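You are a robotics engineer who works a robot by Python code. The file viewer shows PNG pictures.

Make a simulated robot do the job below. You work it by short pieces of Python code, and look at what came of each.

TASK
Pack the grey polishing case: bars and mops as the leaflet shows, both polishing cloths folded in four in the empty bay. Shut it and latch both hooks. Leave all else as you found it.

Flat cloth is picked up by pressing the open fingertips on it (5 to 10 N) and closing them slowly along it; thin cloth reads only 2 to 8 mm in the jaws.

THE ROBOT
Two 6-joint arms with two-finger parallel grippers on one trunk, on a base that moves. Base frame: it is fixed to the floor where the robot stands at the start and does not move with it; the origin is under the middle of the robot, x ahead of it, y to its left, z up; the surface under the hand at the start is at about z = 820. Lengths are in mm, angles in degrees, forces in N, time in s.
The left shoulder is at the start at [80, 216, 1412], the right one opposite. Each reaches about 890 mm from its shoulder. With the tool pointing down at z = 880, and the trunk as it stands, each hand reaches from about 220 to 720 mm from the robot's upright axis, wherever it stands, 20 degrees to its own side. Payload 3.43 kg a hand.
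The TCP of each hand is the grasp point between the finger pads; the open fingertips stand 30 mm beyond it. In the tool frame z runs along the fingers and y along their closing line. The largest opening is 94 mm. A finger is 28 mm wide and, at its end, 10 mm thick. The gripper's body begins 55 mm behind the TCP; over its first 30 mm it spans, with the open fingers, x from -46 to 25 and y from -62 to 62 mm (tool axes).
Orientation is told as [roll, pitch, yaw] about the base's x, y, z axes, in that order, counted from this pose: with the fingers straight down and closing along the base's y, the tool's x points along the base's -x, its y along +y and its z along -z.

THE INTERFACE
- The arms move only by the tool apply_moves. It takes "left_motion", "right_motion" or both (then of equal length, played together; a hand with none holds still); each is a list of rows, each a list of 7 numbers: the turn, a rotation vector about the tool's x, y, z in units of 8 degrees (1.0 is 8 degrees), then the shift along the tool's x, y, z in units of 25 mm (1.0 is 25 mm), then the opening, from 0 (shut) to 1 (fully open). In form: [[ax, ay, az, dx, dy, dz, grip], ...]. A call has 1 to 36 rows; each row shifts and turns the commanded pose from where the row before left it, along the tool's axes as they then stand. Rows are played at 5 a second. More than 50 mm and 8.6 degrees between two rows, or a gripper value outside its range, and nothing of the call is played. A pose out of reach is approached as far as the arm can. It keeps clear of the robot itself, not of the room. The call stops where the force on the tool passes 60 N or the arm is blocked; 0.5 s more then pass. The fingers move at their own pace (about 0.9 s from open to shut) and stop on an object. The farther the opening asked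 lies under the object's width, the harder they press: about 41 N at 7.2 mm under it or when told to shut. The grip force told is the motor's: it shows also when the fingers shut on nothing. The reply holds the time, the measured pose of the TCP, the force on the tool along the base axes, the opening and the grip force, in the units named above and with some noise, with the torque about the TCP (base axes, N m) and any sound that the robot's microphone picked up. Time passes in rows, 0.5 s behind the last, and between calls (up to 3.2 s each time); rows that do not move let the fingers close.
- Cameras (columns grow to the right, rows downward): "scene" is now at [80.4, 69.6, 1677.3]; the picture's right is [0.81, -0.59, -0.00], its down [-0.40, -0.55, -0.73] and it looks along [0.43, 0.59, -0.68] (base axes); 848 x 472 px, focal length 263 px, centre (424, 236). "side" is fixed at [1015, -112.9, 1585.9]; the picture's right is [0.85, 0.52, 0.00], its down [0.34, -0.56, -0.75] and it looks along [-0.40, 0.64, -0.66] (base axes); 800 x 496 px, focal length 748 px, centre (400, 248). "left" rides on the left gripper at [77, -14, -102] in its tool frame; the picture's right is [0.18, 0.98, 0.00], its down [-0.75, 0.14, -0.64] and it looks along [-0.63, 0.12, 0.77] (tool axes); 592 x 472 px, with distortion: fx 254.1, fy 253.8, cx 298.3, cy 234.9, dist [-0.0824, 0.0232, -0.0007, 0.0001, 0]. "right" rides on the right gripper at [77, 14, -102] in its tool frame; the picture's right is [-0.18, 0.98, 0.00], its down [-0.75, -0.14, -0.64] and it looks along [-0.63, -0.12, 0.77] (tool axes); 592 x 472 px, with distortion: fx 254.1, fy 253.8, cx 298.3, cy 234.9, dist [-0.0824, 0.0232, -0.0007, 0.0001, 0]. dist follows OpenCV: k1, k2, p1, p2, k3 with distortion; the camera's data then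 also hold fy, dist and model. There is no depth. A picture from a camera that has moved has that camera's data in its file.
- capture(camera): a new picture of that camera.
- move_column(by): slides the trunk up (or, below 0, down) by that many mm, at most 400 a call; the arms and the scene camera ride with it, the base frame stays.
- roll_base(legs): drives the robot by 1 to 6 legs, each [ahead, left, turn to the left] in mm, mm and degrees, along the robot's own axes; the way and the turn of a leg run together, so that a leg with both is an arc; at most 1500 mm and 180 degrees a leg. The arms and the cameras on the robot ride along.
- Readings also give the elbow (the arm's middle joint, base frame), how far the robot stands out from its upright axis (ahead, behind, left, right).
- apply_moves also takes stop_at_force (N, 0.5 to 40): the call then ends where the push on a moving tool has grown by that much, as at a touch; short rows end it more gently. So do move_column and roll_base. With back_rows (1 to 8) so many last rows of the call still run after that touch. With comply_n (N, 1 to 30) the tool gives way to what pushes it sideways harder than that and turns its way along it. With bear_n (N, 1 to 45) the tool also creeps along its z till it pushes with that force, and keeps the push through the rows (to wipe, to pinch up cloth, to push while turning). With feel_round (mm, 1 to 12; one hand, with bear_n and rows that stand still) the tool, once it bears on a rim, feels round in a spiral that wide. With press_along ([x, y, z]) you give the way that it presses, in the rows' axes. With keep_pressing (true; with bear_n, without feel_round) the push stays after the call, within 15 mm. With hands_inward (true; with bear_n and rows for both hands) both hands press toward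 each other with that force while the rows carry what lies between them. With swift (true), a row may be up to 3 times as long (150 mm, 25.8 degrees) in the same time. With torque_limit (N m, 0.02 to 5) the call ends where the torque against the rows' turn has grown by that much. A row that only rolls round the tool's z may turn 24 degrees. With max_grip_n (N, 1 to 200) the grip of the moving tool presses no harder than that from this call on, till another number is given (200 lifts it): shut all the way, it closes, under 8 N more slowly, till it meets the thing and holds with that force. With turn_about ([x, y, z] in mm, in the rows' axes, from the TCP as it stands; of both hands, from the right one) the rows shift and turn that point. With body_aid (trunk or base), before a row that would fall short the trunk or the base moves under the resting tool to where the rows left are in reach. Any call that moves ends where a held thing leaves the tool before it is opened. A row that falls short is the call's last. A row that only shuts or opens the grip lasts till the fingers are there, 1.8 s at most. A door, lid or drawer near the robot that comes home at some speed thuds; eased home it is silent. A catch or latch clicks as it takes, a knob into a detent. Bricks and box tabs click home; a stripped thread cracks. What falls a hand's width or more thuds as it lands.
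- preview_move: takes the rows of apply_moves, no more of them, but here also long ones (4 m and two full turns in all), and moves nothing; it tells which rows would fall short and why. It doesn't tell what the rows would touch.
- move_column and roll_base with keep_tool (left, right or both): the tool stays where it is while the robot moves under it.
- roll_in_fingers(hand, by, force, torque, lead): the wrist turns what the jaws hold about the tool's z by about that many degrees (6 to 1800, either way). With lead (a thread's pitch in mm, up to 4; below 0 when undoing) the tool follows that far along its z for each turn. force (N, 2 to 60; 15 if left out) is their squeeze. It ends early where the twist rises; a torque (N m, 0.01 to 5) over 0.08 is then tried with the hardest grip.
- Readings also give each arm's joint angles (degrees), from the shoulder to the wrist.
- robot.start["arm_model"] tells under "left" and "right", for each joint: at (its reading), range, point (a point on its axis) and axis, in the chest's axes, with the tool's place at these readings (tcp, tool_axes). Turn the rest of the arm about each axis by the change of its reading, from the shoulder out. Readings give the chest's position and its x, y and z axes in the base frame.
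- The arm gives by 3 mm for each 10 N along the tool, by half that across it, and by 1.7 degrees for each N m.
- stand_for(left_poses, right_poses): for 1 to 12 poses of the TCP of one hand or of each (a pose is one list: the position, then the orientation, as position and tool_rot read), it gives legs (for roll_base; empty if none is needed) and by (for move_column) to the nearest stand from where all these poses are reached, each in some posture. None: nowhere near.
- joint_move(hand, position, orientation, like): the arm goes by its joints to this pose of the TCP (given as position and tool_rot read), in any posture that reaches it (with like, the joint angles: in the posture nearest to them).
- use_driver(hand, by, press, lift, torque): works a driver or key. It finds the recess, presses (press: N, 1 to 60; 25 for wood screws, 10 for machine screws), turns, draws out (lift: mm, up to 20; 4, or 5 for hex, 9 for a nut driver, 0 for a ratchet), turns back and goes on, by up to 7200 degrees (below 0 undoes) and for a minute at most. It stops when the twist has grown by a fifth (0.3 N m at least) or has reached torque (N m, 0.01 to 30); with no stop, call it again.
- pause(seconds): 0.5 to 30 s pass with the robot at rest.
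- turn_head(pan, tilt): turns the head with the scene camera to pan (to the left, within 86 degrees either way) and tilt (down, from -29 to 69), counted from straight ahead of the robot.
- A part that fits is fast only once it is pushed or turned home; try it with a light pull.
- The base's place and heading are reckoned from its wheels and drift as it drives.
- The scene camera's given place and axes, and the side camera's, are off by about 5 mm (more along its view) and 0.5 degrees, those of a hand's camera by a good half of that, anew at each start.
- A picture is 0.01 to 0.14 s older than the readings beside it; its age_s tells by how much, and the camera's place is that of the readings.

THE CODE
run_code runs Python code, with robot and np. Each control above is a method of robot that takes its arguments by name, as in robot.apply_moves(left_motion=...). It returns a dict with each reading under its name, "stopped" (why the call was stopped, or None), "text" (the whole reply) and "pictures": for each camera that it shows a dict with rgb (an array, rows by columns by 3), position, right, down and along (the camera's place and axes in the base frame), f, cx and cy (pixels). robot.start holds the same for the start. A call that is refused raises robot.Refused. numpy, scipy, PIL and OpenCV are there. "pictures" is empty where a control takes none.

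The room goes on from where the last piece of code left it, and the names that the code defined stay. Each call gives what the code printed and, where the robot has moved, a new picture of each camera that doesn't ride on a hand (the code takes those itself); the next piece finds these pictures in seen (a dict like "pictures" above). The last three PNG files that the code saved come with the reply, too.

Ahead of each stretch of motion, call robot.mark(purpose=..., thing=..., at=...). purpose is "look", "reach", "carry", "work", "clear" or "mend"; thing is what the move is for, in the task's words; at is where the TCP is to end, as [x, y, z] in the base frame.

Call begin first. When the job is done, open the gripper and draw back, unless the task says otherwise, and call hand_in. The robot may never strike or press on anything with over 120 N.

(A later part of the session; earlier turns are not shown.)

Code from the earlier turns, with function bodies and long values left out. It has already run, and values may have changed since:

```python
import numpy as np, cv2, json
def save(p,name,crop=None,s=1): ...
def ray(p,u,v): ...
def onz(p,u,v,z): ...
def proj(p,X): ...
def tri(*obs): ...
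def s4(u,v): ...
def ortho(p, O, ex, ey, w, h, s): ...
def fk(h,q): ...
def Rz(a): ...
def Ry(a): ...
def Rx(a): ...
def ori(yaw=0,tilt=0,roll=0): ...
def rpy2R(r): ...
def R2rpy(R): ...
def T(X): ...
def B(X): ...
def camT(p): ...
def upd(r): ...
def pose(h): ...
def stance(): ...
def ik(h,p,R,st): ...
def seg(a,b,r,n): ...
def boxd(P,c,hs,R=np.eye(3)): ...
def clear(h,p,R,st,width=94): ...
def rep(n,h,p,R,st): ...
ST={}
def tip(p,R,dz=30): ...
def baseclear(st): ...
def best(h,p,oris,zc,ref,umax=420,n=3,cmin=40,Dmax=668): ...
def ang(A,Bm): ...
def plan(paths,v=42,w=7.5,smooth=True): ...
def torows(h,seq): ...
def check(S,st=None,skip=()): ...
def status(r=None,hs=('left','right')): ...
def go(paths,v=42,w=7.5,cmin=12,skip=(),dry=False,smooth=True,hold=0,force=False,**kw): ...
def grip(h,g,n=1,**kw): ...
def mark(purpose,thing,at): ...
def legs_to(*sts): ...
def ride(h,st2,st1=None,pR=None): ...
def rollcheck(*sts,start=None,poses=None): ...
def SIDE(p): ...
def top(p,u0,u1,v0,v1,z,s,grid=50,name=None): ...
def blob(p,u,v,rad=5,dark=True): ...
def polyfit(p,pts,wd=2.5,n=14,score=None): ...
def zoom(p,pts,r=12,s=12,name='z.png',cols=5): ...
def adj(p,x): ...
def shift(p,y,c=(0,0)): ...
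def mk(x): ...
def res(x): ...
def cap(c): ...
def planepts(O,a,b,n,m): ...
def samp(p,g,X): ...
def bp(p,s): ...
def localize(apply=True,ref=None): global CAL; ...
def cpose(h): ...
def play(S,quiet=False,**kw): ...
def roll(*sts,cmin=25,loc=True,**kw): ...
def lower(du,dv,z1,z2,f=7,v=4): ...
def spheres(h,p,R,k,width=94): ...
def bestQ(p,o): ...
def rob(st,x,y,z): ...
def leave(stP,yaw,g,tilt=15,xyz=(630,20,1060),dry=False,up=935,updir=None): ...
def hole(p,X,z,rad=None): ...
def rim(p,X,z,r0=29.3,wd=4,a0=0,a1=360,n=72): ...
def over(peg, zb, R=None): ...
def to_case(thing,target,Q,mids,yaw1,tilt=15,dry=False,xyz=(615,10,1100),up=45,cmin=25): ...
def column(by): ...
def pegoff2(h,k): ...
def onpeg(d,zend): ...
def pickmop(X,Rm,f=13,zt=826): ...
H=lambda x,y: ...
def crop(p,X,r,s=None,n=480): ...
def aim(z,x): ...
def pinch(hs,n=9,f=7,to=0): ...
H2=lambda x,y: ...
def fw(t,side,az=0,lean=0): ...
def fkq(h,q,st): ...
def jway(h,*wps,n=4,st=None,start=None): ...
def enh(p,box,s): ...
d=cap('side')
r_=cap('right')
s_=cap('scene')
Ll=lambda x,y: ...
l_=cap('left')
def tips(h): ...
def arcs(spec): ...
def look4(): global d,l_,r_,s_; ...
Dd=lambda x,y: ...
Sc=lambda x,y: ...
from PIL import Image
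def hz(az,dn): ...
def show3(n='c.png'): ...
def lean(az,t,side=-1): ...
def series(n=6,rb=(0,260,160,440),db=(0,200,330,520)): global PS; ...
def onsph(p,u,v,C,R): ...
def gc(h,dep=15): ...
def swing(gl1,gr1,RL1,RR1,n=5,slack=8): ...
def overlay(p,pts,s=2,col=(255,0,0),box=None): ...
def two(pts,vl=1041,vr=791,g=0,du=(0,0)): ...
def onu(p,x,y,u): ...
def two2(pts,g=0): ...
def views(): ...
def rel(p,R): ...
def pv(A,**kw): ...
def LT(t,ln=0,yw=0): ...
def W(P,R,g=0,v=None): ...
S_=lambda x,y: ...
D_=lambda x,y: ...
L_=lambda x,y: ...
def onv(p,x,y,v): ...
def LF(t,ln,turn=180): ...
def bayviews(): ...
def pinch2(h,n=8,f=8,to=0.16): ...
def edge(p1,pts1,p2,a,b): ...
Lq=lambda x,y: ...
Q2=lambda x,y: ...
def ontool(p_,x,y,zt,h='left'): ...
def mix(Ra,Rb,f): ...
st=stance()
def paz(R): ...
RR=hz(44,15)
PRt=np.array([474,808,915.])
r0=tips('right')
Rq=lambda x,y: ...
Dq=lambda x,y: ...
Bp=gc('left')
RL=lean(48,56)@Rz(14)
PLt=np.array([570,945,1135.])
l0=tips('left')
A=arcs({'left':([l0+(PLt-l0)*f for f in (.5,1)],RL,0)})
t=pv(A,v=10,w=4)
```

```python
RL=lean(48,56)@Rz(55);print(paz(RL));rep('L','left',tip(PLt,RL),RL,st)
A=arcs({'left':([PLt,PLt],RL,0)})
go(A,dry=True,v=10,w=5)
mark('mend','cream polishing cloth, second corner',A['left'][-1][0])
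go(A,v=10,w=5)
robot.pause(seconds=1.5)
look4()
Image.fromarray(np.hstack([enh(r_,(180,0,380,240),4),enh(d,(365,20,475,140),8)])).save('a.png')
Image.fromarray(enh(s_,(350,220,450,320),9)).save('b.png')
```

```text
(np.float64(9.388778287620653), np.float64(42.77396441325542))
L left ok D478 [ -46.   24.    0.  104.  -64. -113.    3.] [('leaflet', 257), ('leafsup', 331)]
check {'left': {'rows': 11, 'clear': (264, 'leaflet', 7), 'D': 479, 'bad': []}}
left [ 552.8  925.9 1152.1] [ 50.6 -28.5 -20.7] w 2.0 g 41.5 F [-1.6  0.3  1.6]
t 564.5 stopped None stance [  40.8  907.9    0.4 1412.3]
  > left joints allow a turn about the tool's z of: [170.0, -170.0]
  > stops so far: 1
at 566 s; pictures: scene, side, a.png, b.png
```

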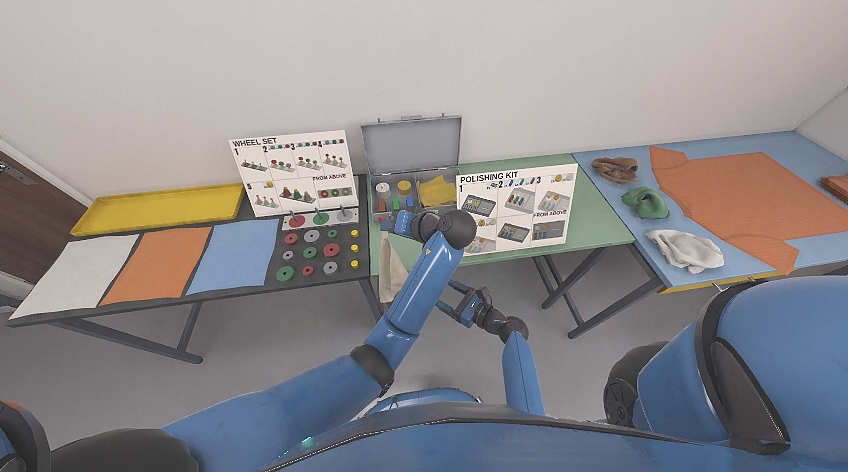

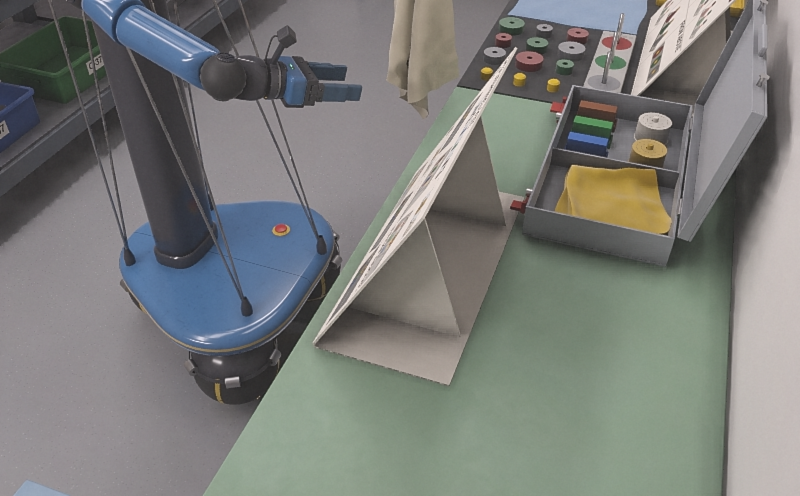

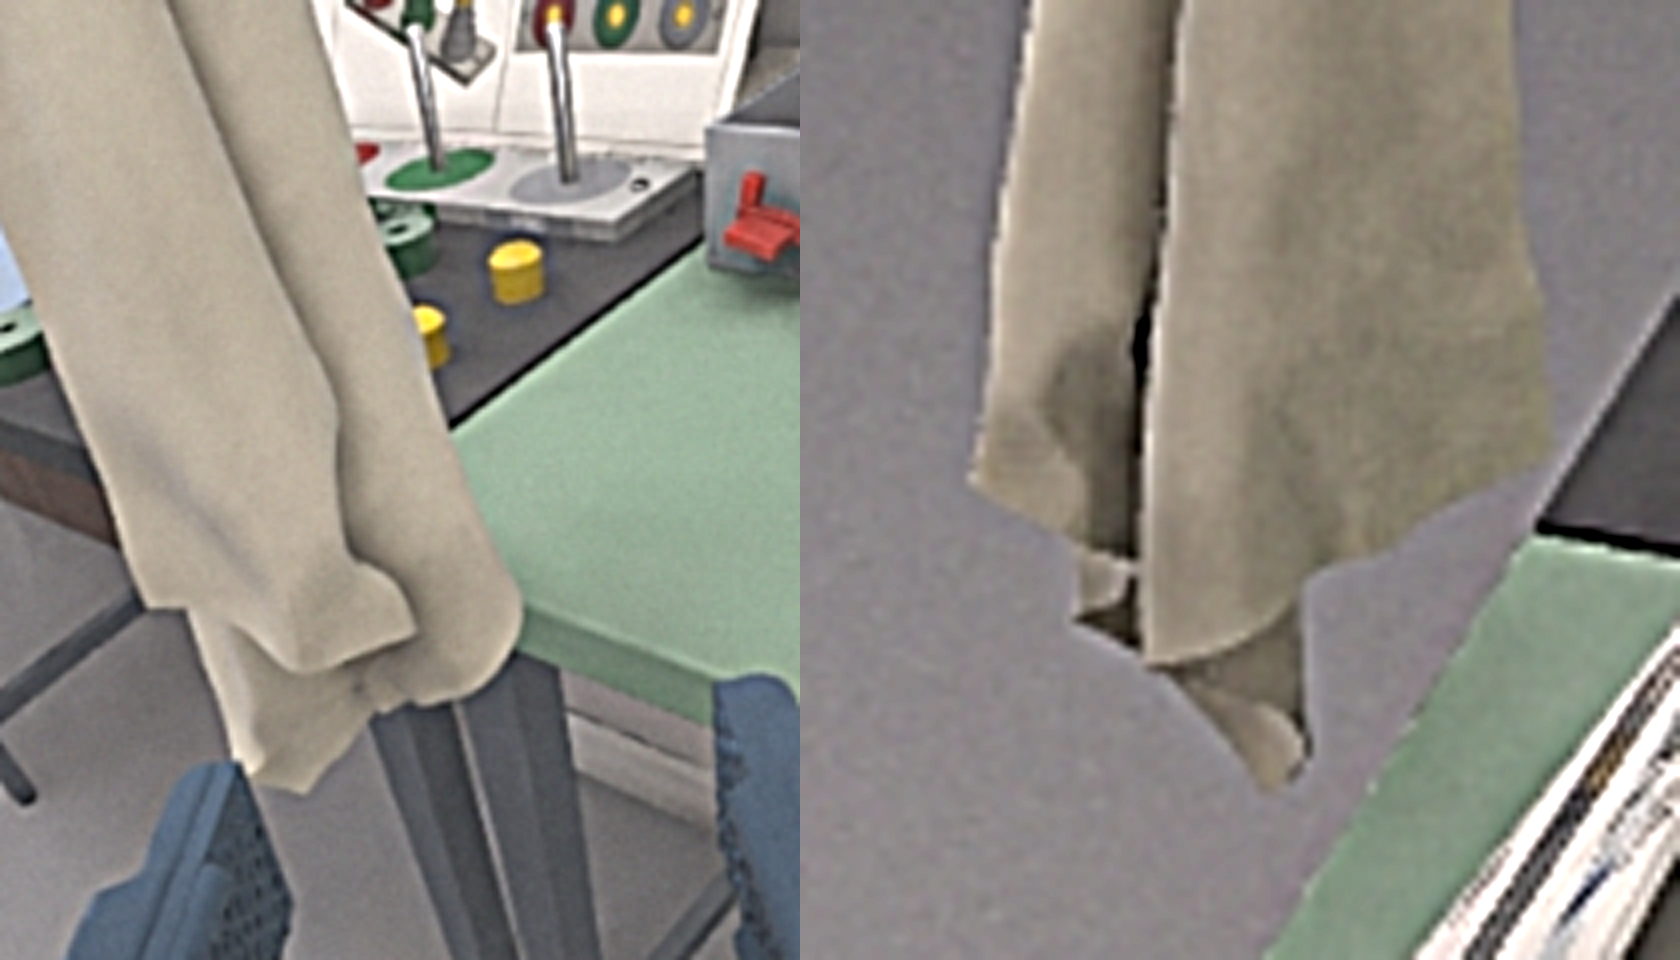

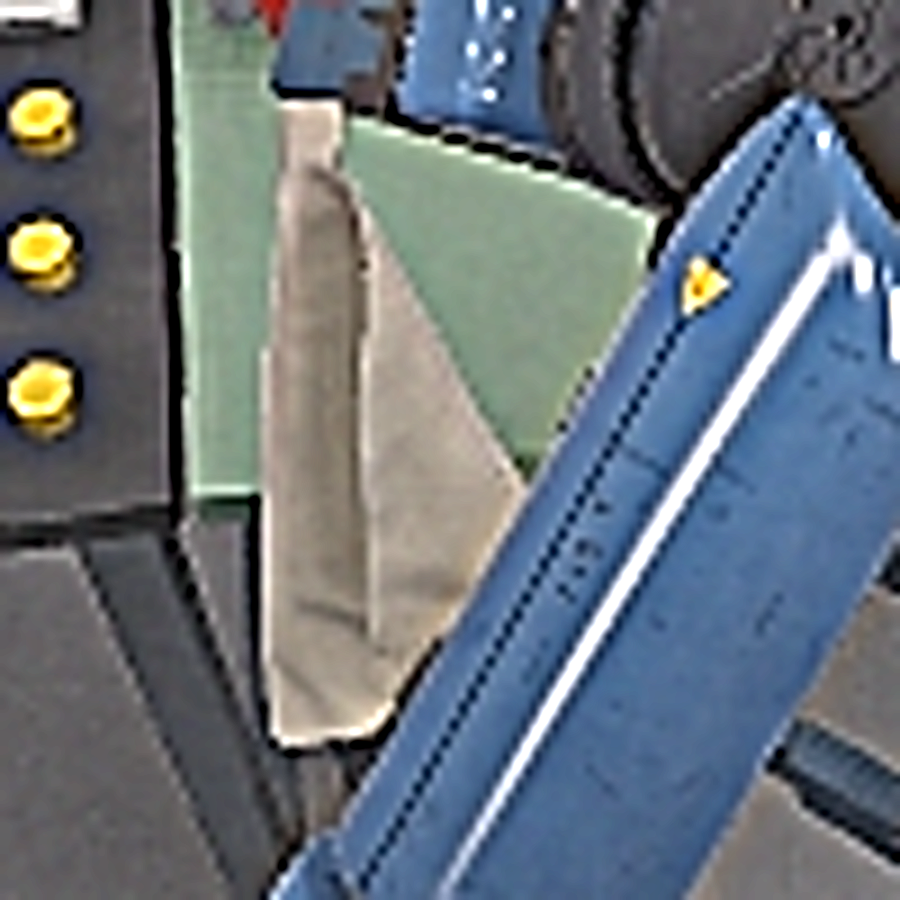

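```python
look4()
print(tips('left'), tips('right'))
print(stance())
import inspect
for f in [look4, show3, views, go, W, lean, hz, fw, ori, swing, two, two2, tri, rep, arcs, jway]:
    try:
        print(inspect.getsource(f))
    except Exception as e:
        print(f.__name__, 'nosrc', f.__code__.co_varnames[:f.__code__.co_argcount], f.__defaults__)
```

```text
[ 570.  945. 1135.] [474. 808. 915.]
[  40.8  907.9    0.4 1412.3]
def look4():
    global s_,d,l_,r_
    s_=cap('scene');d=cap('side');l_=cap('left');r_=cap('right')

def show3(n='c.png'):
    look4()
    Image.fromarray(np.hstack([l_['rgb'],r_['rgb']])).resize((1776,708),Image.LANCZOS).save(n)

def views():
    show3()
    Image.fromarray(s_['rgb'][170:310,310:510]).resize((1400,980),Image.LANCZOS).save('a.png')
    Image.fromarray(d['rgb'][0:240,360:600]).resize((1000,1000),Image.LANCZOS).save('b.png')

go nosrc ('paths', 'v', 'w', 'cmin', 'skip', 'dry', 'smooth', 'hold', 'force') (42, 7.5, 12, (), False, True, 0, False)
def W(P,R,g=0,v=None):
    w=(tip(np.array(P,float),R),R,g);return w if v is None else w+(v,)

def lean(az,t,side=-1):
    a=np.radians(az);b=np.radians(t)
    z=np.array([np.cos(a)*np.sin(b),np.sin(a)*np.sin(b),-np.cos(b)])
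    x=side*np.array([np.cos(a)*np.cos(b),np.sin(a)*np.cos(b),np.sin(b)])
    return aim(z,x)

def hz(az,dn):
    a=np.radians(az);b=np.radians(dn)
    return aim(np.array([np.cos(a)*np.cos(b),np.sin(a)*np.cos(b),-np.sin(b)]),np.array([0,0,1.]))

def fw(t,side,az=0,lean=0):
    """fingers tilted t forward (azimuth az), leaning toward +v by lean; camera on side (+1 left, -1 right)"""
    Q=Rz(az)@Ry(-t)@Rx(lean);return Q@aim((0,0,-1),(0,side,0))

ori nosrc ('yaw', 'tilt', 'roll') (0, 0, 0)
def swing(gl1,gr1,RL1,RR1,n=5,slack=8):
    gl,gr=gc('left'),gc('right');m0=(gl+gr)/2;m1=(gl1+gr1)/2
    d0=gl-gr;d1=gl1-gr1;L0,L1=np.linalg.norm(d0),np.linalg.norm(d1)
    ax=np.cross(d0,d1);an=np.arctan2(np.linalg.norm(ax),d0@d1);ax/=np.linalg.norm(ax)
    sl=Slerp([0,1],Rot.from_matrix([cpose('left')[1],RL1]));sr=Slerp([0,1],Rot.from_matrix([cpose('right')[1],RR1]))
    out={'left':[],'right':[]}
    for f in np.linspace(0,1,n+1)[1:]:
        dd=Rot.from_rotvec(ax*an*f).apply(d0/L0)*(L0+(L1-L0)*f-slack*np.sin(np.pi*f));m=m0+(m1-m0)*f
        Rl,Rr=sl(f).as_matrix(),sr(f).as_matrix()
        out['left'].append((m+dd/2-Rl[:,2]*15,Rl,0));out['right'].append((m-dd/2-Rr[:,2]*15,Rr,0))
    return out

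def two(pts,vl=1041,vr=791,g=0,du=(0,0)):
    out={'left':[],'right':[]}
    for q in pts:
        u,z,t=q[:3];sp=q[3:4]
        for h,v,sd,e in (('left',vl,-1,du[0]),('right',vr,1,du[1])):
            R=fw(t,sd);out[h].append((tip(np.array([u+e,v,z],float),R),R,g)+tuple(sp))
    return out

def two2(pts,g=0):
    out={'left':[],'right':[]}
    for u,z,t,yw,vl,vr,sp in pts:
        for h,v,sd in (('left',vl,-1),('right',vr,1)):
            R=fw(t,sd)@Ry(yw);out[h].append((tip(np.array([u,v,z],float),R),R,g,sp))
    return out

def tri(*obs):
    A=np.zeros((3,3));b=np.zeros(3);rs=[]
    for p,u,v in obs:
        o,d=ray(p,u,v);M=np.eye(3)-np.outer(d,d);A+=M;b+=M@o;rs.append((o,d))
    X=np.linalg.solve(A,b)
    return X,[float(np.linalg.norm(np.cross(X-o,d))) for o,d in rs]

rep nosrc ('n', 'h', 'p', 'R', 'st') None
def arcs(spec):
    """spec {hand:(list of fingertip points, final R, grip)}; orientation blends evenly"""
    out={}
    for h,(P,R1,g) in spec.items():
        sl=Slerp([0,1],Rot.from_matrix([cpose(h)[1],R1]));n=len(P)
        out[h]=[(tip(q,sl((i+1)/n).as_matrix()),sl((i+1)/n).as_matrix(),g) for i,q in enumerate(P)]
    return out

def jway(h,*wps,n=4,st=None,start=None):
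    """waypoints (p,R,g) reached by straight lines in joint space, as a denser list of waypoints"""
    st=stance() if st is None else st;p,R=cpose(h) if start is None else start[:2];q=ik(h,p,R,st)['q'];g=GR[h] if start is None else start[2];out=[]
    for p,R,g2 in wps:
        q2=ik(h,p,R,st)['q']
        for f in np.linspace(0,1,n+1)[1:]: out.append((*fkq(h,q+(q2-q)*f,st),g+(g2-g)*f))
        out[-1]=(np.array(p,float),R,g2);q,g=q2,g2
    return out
at 566 s; pictures: none, as the robot has not moved
```

```python
Image.fromarray(np.hstack([l_['rgb'],r_['rgb']])).resize((1776,708),Image.LANCZOS).save('c.png')
Image.fromarray(s_['rgb']).resize((1696,944),Image.LANCZOS).save('a.png')
Image.fromarray(d['rgb']).resize((1600,992),Image.LANCZOS).save('b.png')
```

```text
at 566 s; pictures: c.png, a.png, b.png
```

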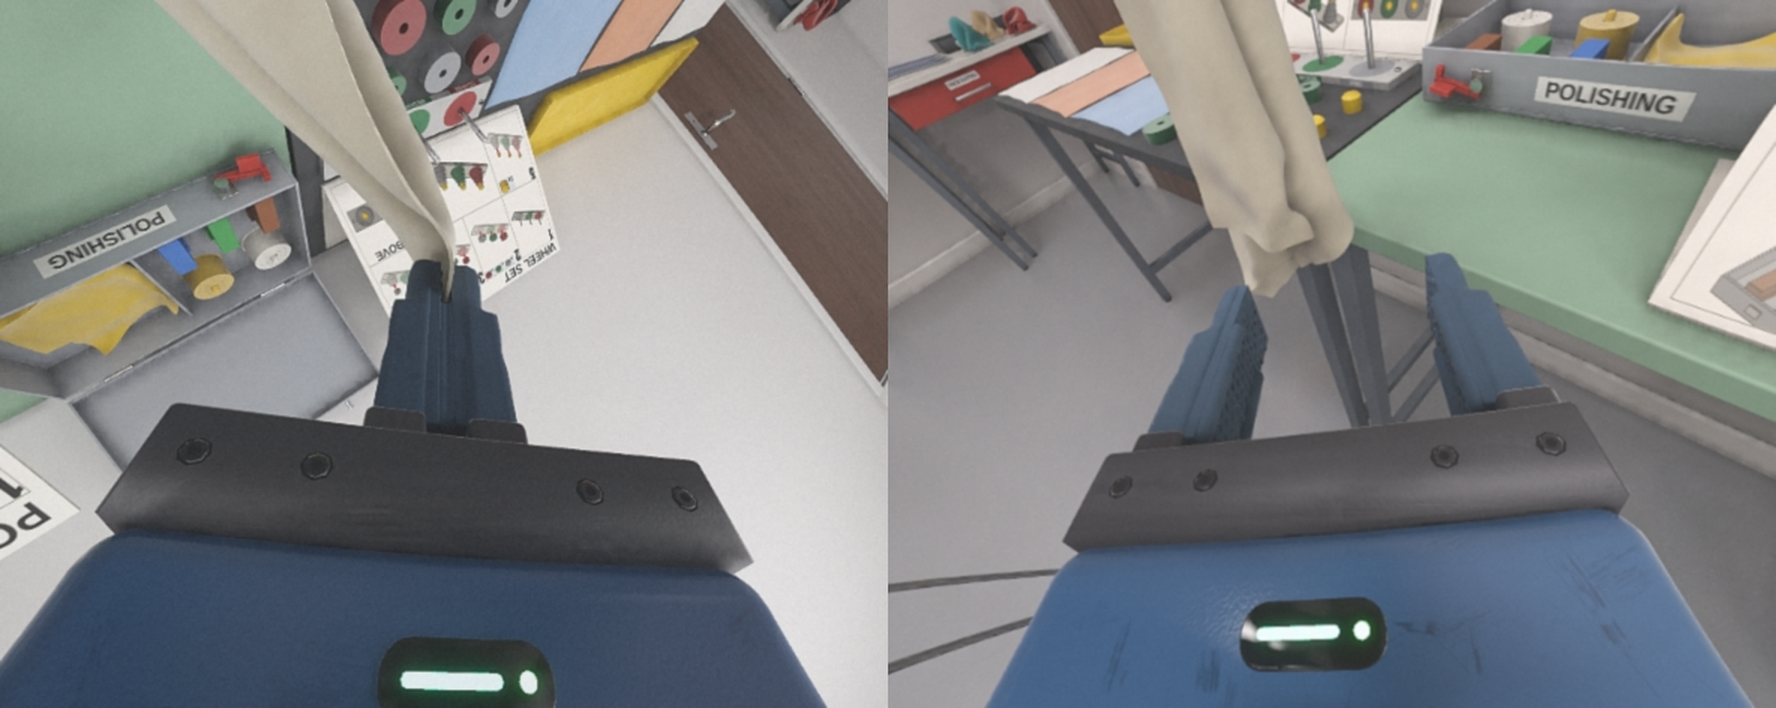

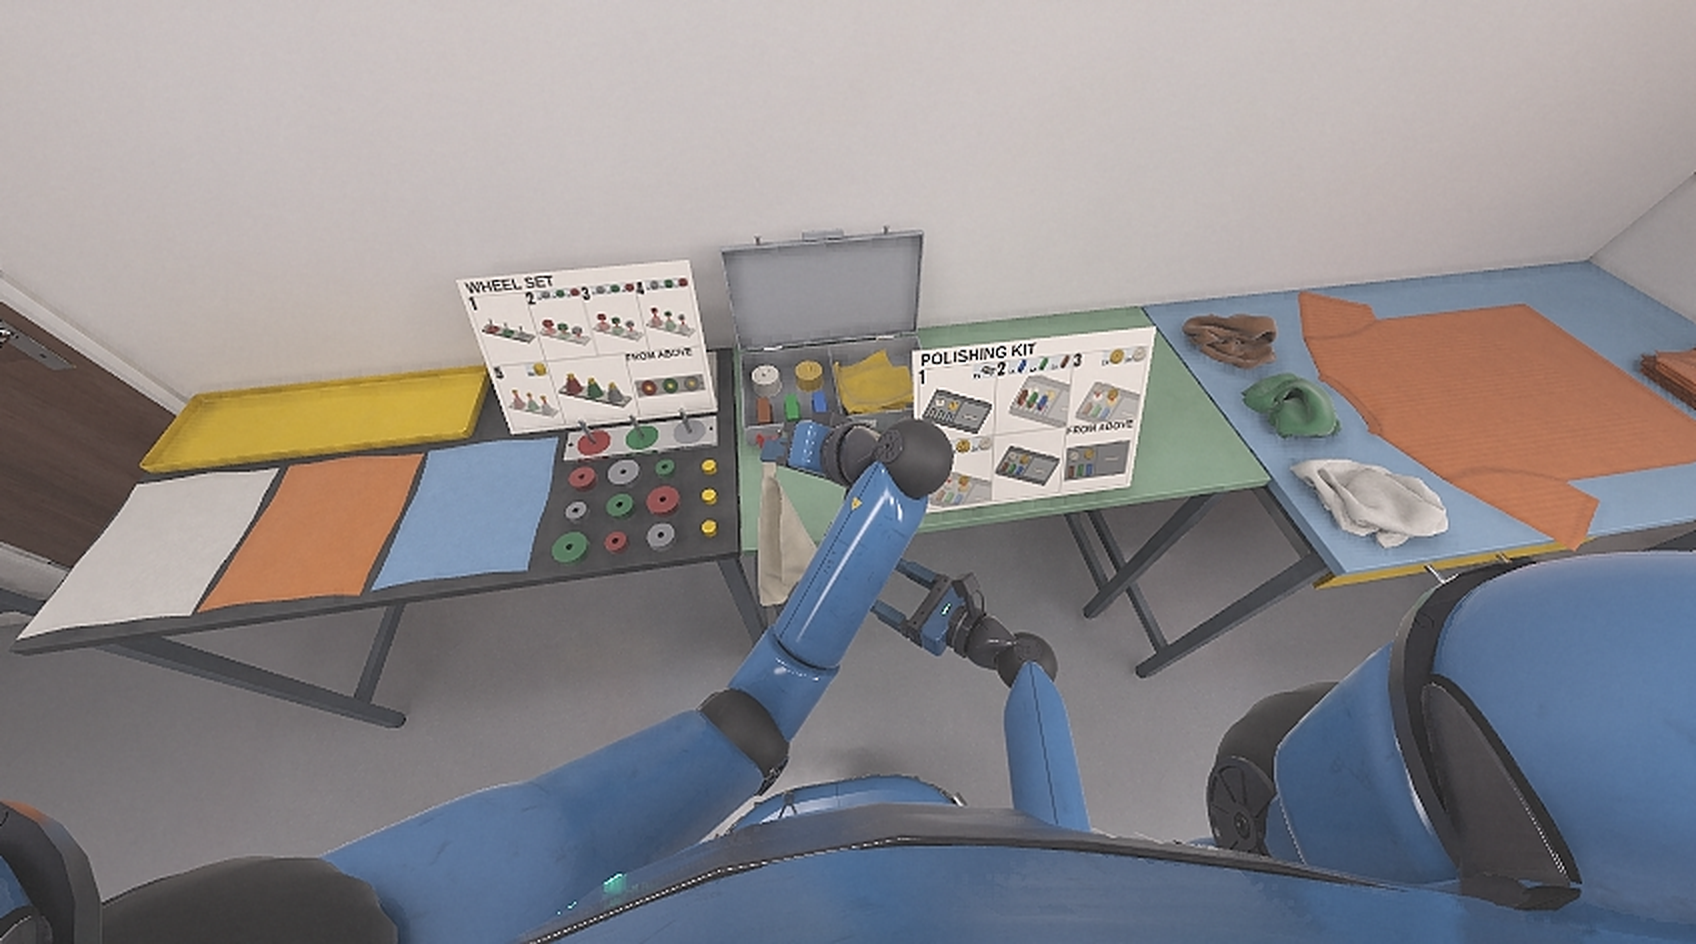

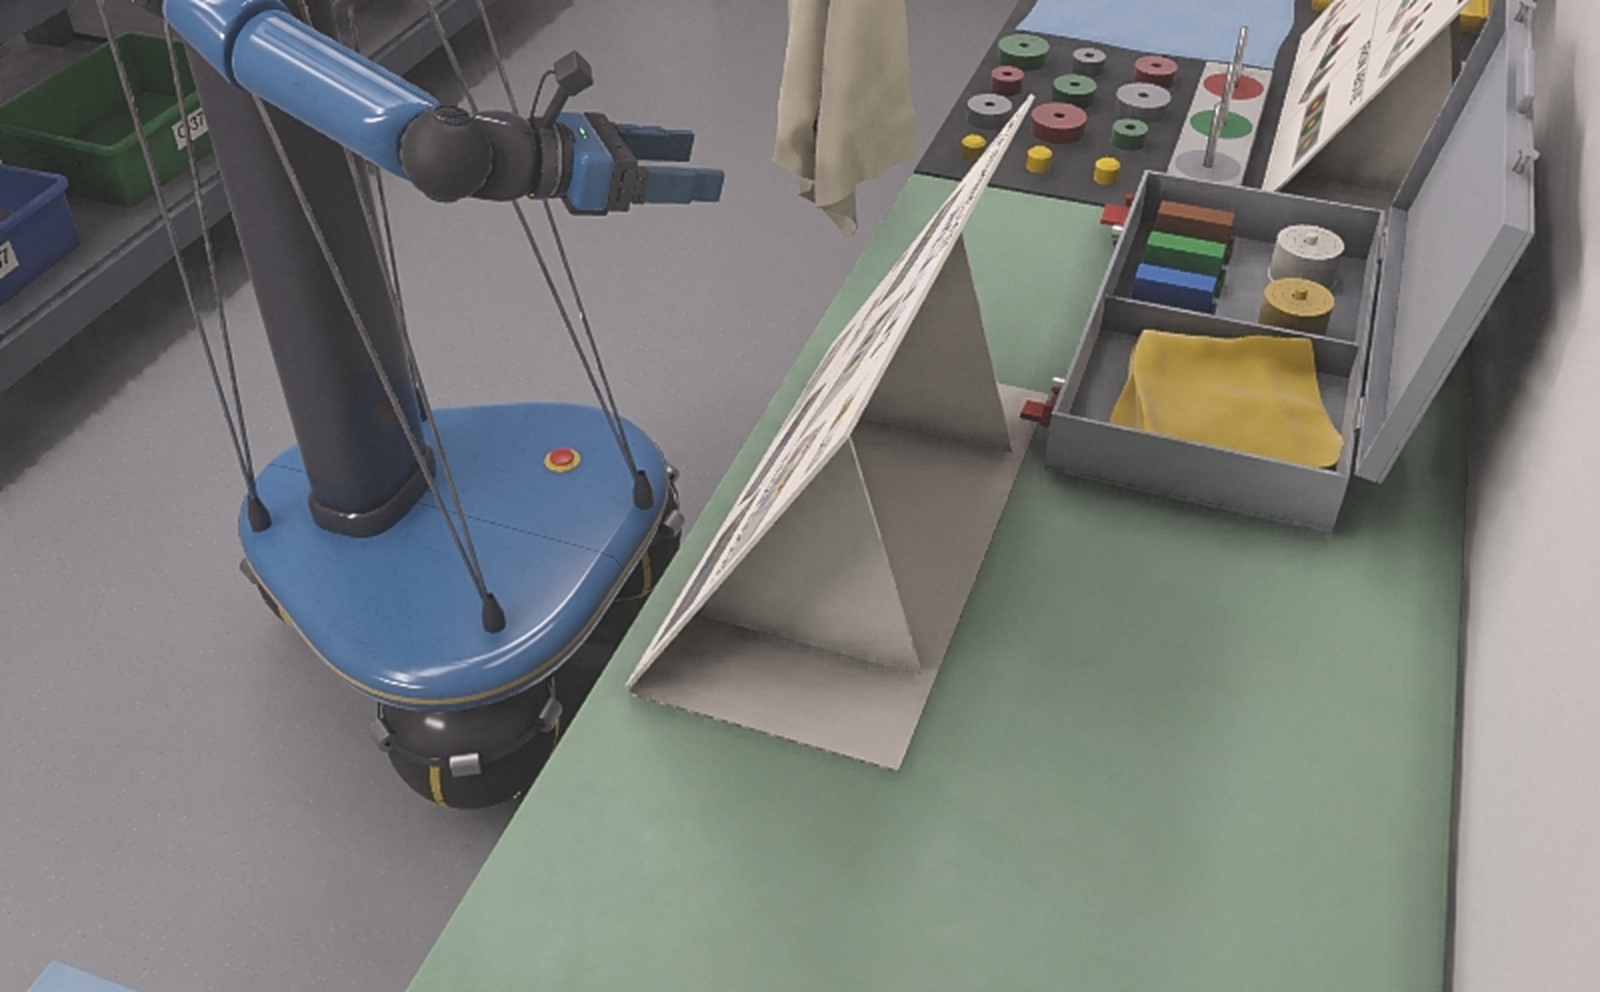

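```python
def crop(p,box,s,name,grid=10):
    from PIL import ImageDraw
    x0,y0,x1,y1=box
    a=p['rgb'][y0:y1,x0:x1].astype(float)
    lo,hi=np.percentile(a,2),np.percentile(a,99.5)
    a=np.clip((a-lo)/(hi-lo),0,1)*255
    im=Image.fromarray(a.astype(np.uint8)).resize(((x1-x0)*s,(y1-y0)*s),Image.BICUBIC)
    dr=ImageDraw.Draw(im)
    for x in range((x0//grid+1)*grid,x1,grid):
        dr.line([((x-x0+.5)*s,0),((x-x0+.5)*s,8)],fill=(255,0,0));dr.text(((x-x0+.5)*s+2,8),str(x),fill=(255,0,0))
    for y in range((y0//grid+1)*grid,y1,grid):
        dr.line([(0,(y-y0+.5)*s),(8,(y-y0+.5)*s)],fill=(255,0,0));dr.text((10,(y-y0+.5)*s-4),str(y),fill=(255,0,0))
    im.save(name);return im
def avg(cam,n=6):
    ps=[cap(cam) for i in range(n)];p=dict(ps[0]);p['rgb']=np.mean([q['rgb'] for q in ps],0).astype(np.uint8);return p
r_=avg('right');d=avg('side');s_=avg('scene');l_=avg('left')
crop(r_,(140,0,340,220),5,'a.png');crop(d,(370,0,480,130),9,'b.png');crop(s_,(360,220,430,315),12,'c.png');
```

```text
at 566 s; pictures: a.png, b.png, c.png
```

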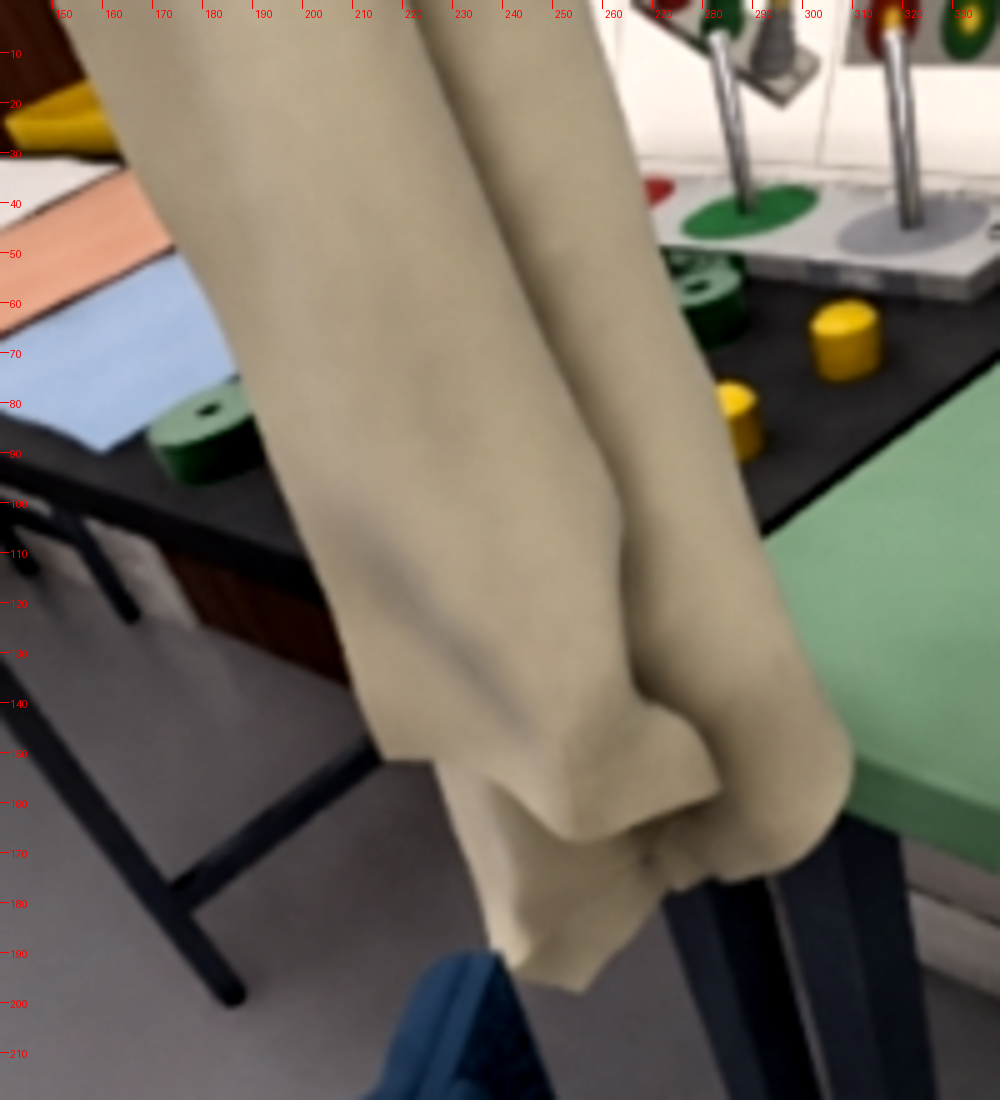

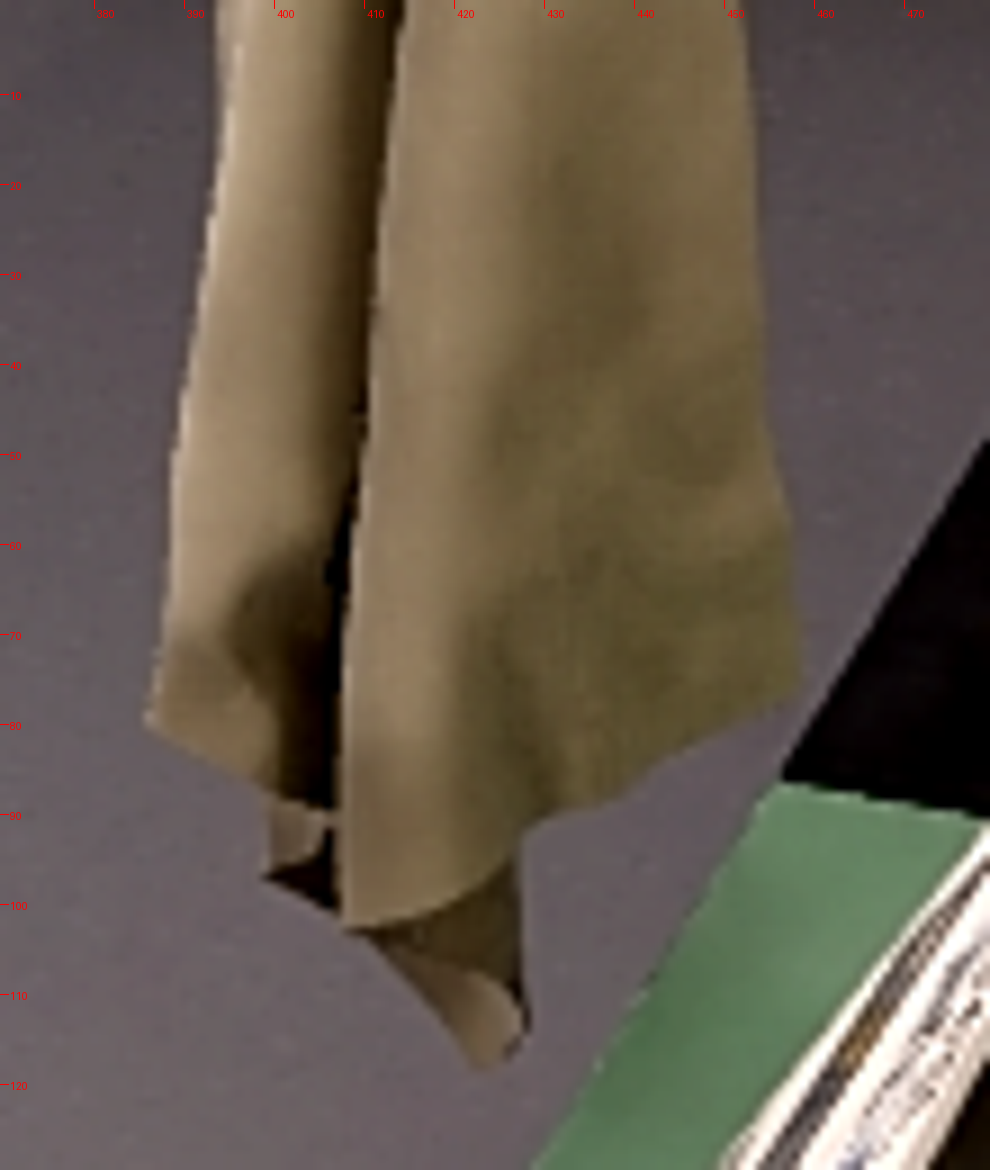

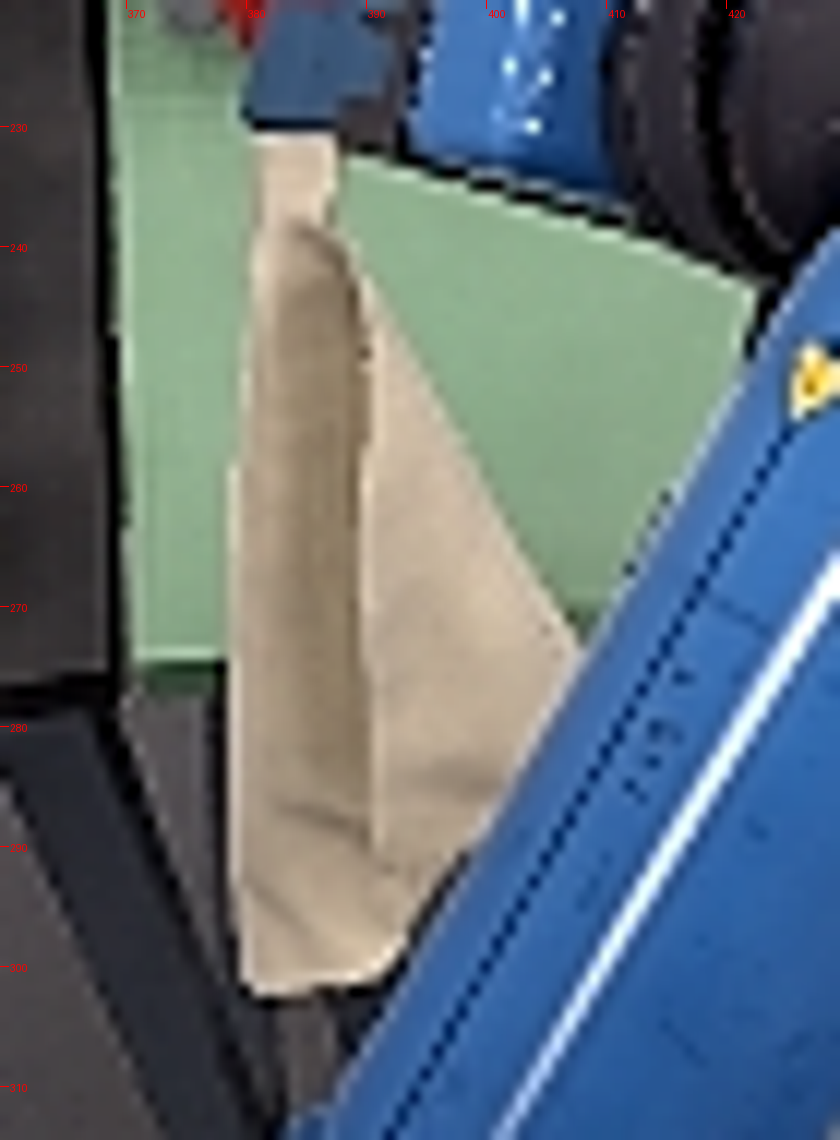

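```python
A_=tri((r_,216.5,151),(d,385.8,79.5),(s_,390.5,291));print(A_)
print(tri((r_,216.5,151),(d,385.8,79.5)))
print('bulge',tri((r_,254,167),(d,399,87)))
print('fold',tri((r_,283,157),(d,407,89.5)))
print('2nd fold',tri((r_,308,160),(d,408,102)))
print('low',tri((r_,256,197),(d,424,118)))
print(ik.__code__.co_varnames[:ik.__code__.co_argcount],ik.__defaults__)
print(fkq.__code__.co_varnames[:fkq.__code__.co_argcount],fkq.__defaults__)
p,R=cpose('right');print(ik('right',p,R,stance()))
p,R=cpose('left');print(ik('left',p,R,stance()))
print([k for k in ST.keys()] if isinstance(ST,dict) else ST)
print(robot.start['arm_model']['right'])
```

```text
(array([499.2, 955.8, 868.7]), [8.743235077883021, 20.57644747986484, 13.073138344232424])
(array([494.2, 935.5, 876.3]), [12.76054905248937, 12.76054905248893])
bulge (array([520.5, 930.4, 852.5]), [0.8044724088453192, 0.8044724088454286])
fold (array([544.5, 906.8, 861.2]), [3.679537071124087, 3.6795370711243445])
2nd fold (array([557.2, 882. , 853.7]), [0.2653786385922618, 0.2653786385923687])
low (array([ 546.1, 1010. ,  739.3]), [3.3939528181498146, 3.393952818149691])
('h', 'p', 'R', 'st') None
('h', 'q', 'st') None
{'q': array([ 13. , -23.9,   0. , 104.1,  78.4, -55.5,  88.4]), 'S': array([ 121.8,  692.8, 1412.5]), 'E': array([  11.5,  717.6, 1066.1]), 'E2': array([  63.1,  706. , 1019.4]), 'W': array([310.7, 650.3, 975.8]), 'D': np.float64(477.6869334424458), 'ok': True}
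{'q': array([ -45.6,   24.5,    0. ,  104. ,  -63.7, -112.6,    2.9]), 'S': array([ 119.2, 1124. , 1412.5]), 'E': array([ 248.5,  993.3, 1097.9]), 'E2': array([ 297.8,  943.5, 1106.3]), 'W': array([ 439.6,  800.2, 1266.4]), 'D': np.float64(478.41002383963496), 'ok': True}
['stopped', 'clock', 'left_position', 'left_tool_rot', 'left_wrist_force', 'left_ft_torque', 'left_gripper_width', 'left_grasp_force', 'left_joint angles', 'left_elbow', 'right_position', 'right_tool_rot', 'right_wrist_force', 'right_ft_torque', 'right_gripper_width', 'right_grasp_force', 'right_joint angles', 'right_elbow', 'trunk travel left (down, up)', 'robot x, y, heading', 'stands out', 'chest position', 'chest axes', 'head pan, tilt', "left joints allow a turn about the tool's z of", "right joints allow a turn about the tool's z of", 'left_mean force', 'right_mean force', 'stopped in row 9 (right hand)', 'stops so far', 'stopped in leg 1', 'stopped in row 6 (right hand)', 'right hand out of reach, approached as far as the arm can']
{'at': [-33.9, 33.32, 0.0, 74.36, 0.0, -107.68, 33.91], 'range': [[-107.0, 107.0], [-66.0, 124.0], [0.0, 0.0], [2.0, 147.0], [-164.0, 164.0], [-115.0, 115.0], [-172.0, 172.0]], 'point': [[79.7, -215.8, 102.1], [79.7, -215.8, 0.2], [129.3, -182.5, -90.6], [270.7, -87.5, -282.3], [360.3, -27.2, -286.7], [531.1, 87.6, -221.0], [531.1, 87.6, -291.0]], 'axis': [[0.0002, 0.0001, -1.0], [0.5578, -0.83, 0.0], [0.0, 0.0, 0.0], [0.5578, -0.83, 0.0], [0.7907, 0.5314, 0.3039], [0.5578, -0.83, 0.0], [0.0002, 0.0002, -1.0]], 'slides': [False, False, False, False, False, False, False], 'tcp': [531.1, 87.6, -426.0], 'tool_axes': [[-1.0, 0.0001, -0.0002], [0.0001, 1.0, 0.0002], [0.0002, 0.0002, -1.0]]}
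at 566 s; pictures: none, as the robot has not moved
```

```python
print('side+scene',tri((d,385.8,79.5),(s_,390.5,291)))
print('right+scene',tri((r_,216.5,151),(s_,390.5,291)))
print('right+scene2',tri((r_,216.5,151),(s_,380,302)))
print('side+scene2',tri((d,385.8,79.5),(s_,380,302)))
print('side(399,97)+scene2',tri((d,398.7,97),(s_,380,302)))
print('side(399,97)+right',tri((d,398.7,97),(r_,242,193)))
print('C side',onsph(d,458.5,76,gc('left'),283) if True else 0)
st=stance()
for az in (-40,-20,0,20):
  for dn in (-20,0,15,30,45,60):
    R=hz(az,dn);p=tip(np.array([515,925,880.]),R)
    try:
        k=ik('right',p,R,st);print(az,dn,k['ok'],k['q'].round(),k['W'].round(),k['E'].round())
    except Exception as e: print(az,dn,e)
```

```text
side+scene (array([498.8, 955.8, 860.9]), [16.342191126475452, 16.342191126475207])
right+scene (array([505.5, 964. , 874.3]), [2.2499578357118217, 2.249957835712014])
right+scene2 (array([ 503.2, 1000.6,  846.5]), [15.019631698062444, 15.01963169806246])
side+scene2 (array([479.9, 995.8, 834.9]), [13.126162591882625, 13.126162591883073])
side(399,97)+scene2 (array([ 501.4, 1003.4,  792.3]), [8.9553784895173, 8.95537848951703])
side(399,97)+right (array([507.1, 962. , 808.7]), [2.564982226442837, 2.564982226442946])
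C side [array([ 698.,  722., 1017.]), array([626., 981., 872.])]
-40 -20 'NoneType' object is not subscriptable
-40 0 'NoneType' object is not subscriptable
-40 15 True [-60.  18.   0.  52. -73. -94. -69.] [ 341. 1071.  941.] [ 197.  822. 1080.]
-40 30 True [-56.  14.   0.  70. -59. -93. -81.] [ 359. 1056.  998.] [ 189.  795. 1069.]
-40 45 True [-52.  12.   0.  81. -45. -94. -91.] [ 388. 1032. 1046.] [ 191.  781. 1066.]
-40 60 True [-45.  12.   0.  88. -30. -96. -99.] [ 425. 1001. 1084.] [ 201.  773. 1066.]
-20 -20 'NoneType' object is not subscriptable
-20 0 True [-61.   9.   0.  53. -94. -82. -62.] [ 294. 1005.  880.] [ 167.  774. 1060.]
-20 15 True [-60.   3.   0.  73. -78. -77. -79.] [ 302. 1003.  941.] [ 151.  744. 1053.]
-20 30 True [-56.   2.   0.  85. -60. -77. -94.] [324. 995. 998.] [ 149.  733. 1051.]
-20 45 True [ -50.    3.    0.   93.  -43.  -81. -108.] [ 359.  982. 1046.] [ 156.  735. 1052.]
-20 60 True [ -44.    6.    0.   96.  -27.  -88. -118.] [ 405.  965. 1084.] [ 175.  744. 1056.]
0 -20 True [ -53.   12.    0.   28. -131.  -84.  -31.] [294. 925. 800.] [ 189.  783. 1066.]
0 0 True [ -55.   -4.    0.   69. -106.  -59.  -60.] [280. 925. 880.] [ 127.  700. 1048.]
0 15 True [-54.  -8.   0.  85. -81. -53. -85.] [288. 925. 941.] [ 113.  680. 1048.]
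0 30 True [ -50.   -8.    0.   96.  -55.  -55. -110.] [311. 925. 998.] [ 112.  681. 1048.]
0 45 True [ -45.   -5.    0.  101.  -34.  -66. -129.] [ 349.  925. 1046.] [ 125.  696. 1048.]
0 60 True [ -40.    1.    0.  102.  -19.  -79. -140.] [ 397.  925. 1084.] [ 154.  720. 1051.]
20 -20 True [ -40.    1.    0.   43. -160.  -68.  -15.] [307. 849. 800.] [ 157.  722. 1051.]
20 0 True [ -41.  -12.    0.   77. -138.  -33.  -37.] [294. 845. 880.] [  91.  666. 1050.]
20 15 True [-40. -16.   0.  92. -84. -20. -90.] [302. 847. 941.] [  75.  652. 1053.]
20 30 True [ -38.  -15.    0.  101.  -32.  -32. -143.] [324. 855. 998.] [  78.  658. 1052.]
20 45 True [ -36.  -10.    0.  106.  -15.  -53. -159.] [ 359.  868. 1046.] [ 102.  678. 1049.]
20 60 True [ -34.   -2.    0.  105.   -7.  -74. -166.] [ 405.  885. 1084.] [ 142.  706. 1049.]
at 566 s; pictures: none, as the robot has not moved
```

```python
for nm,P in dict(A=(505.5,964,874.3),A2=(494,935,876),bulge=(520.5,930.4,852.5),fold=(544.5,906.8,861.2),f2=(557,882,854),low=(546,1010,739),C=(626,981,872),G=gc('left')).items():
    print(nm,[np.round(proj(c,np.array(P,float)),1) for c in (r_,d,s_,l_)])
for c in (r_,d,s_,l_): print(ray(c,*( (c['cx'],c['cy']) ))[0])
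o,dd=ray(d,385.8,79.5)
for z in (840,860,880,900,920):
    P=o+dd*(z-o[2])/dd[2];print(P,np.round(proj(r_,P)),np.round(proj(s_,P)),np.linalg.norm(P-gc('left')))
crop(l_,(100,0,340,220),5,'a.png');
```

```text
A [array([[217.7, 149.2]]), array([[397.7,  68.3]]), array([[390.5, 291.7]]), array([[-119.6, -692.7]])]
A2 [array([[224.7, 162.4]]), array([[387. ,  73.2]]), array([[399.8, 293.7]]), array([[ -712.7, -1606.6]])]
bulge [array([[253.6, 166.3]]), array([[398.8,  87.4]]), array([[401., 289.]]), array([[-295.5, -721.6]])]
fold [array([[281.5, 153.8]]), array([[406.2,  91.3]]), array([[407.3, 280.4]]), array([[-154.1, -351.3]])]
f2 [array([[307.7, 159.6]]), array([[407.9, 102. ]]), array([[414.3, 277.1]]), array([[-214.8, -319.1]])]
low [array([[255.2, 195.2]]), array([[423.1, 119.5]]), array([[381.2, 298.2]]), array([[ -56.4, -562.6]])]
C [array([[281.6,  94.9]]), array([[458.4,  76. ]]), array([[383.5, 260.4]]), array([[154.3, -17.6]])]
G [array([[ -3025.6, -11129.2]]), array([[422.8, -62.5]]), array([[389.3, 225.2]]), array([[299. , 207.6]])]
[ 407.5  722.3 1024.1]
[ 981.1 -298.  1589. ]
[ 146.9  904.1 1662.3]
[ 434.9  876.8 1161.7]
[476.7 971.8 840. ] [[208. 186.]] [[390. 305.]] 317.1349157189774
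[490.1 937.9 860. ] [[226. 176.]] [[399. 297.]] 292.2891503026751
[503.6 904.  880. ] [[250. 163.]] [[409. 289.]] 271.57659877787694
[517.1 870.1 900. ] [[280. 148.]] [[419. 281.]] 256.00246019400544
[530.5 836.2 920. ] [[318. 128.]] [[429. 273.]] 246.54244918376622
at 566 s; pictures: a.png
```

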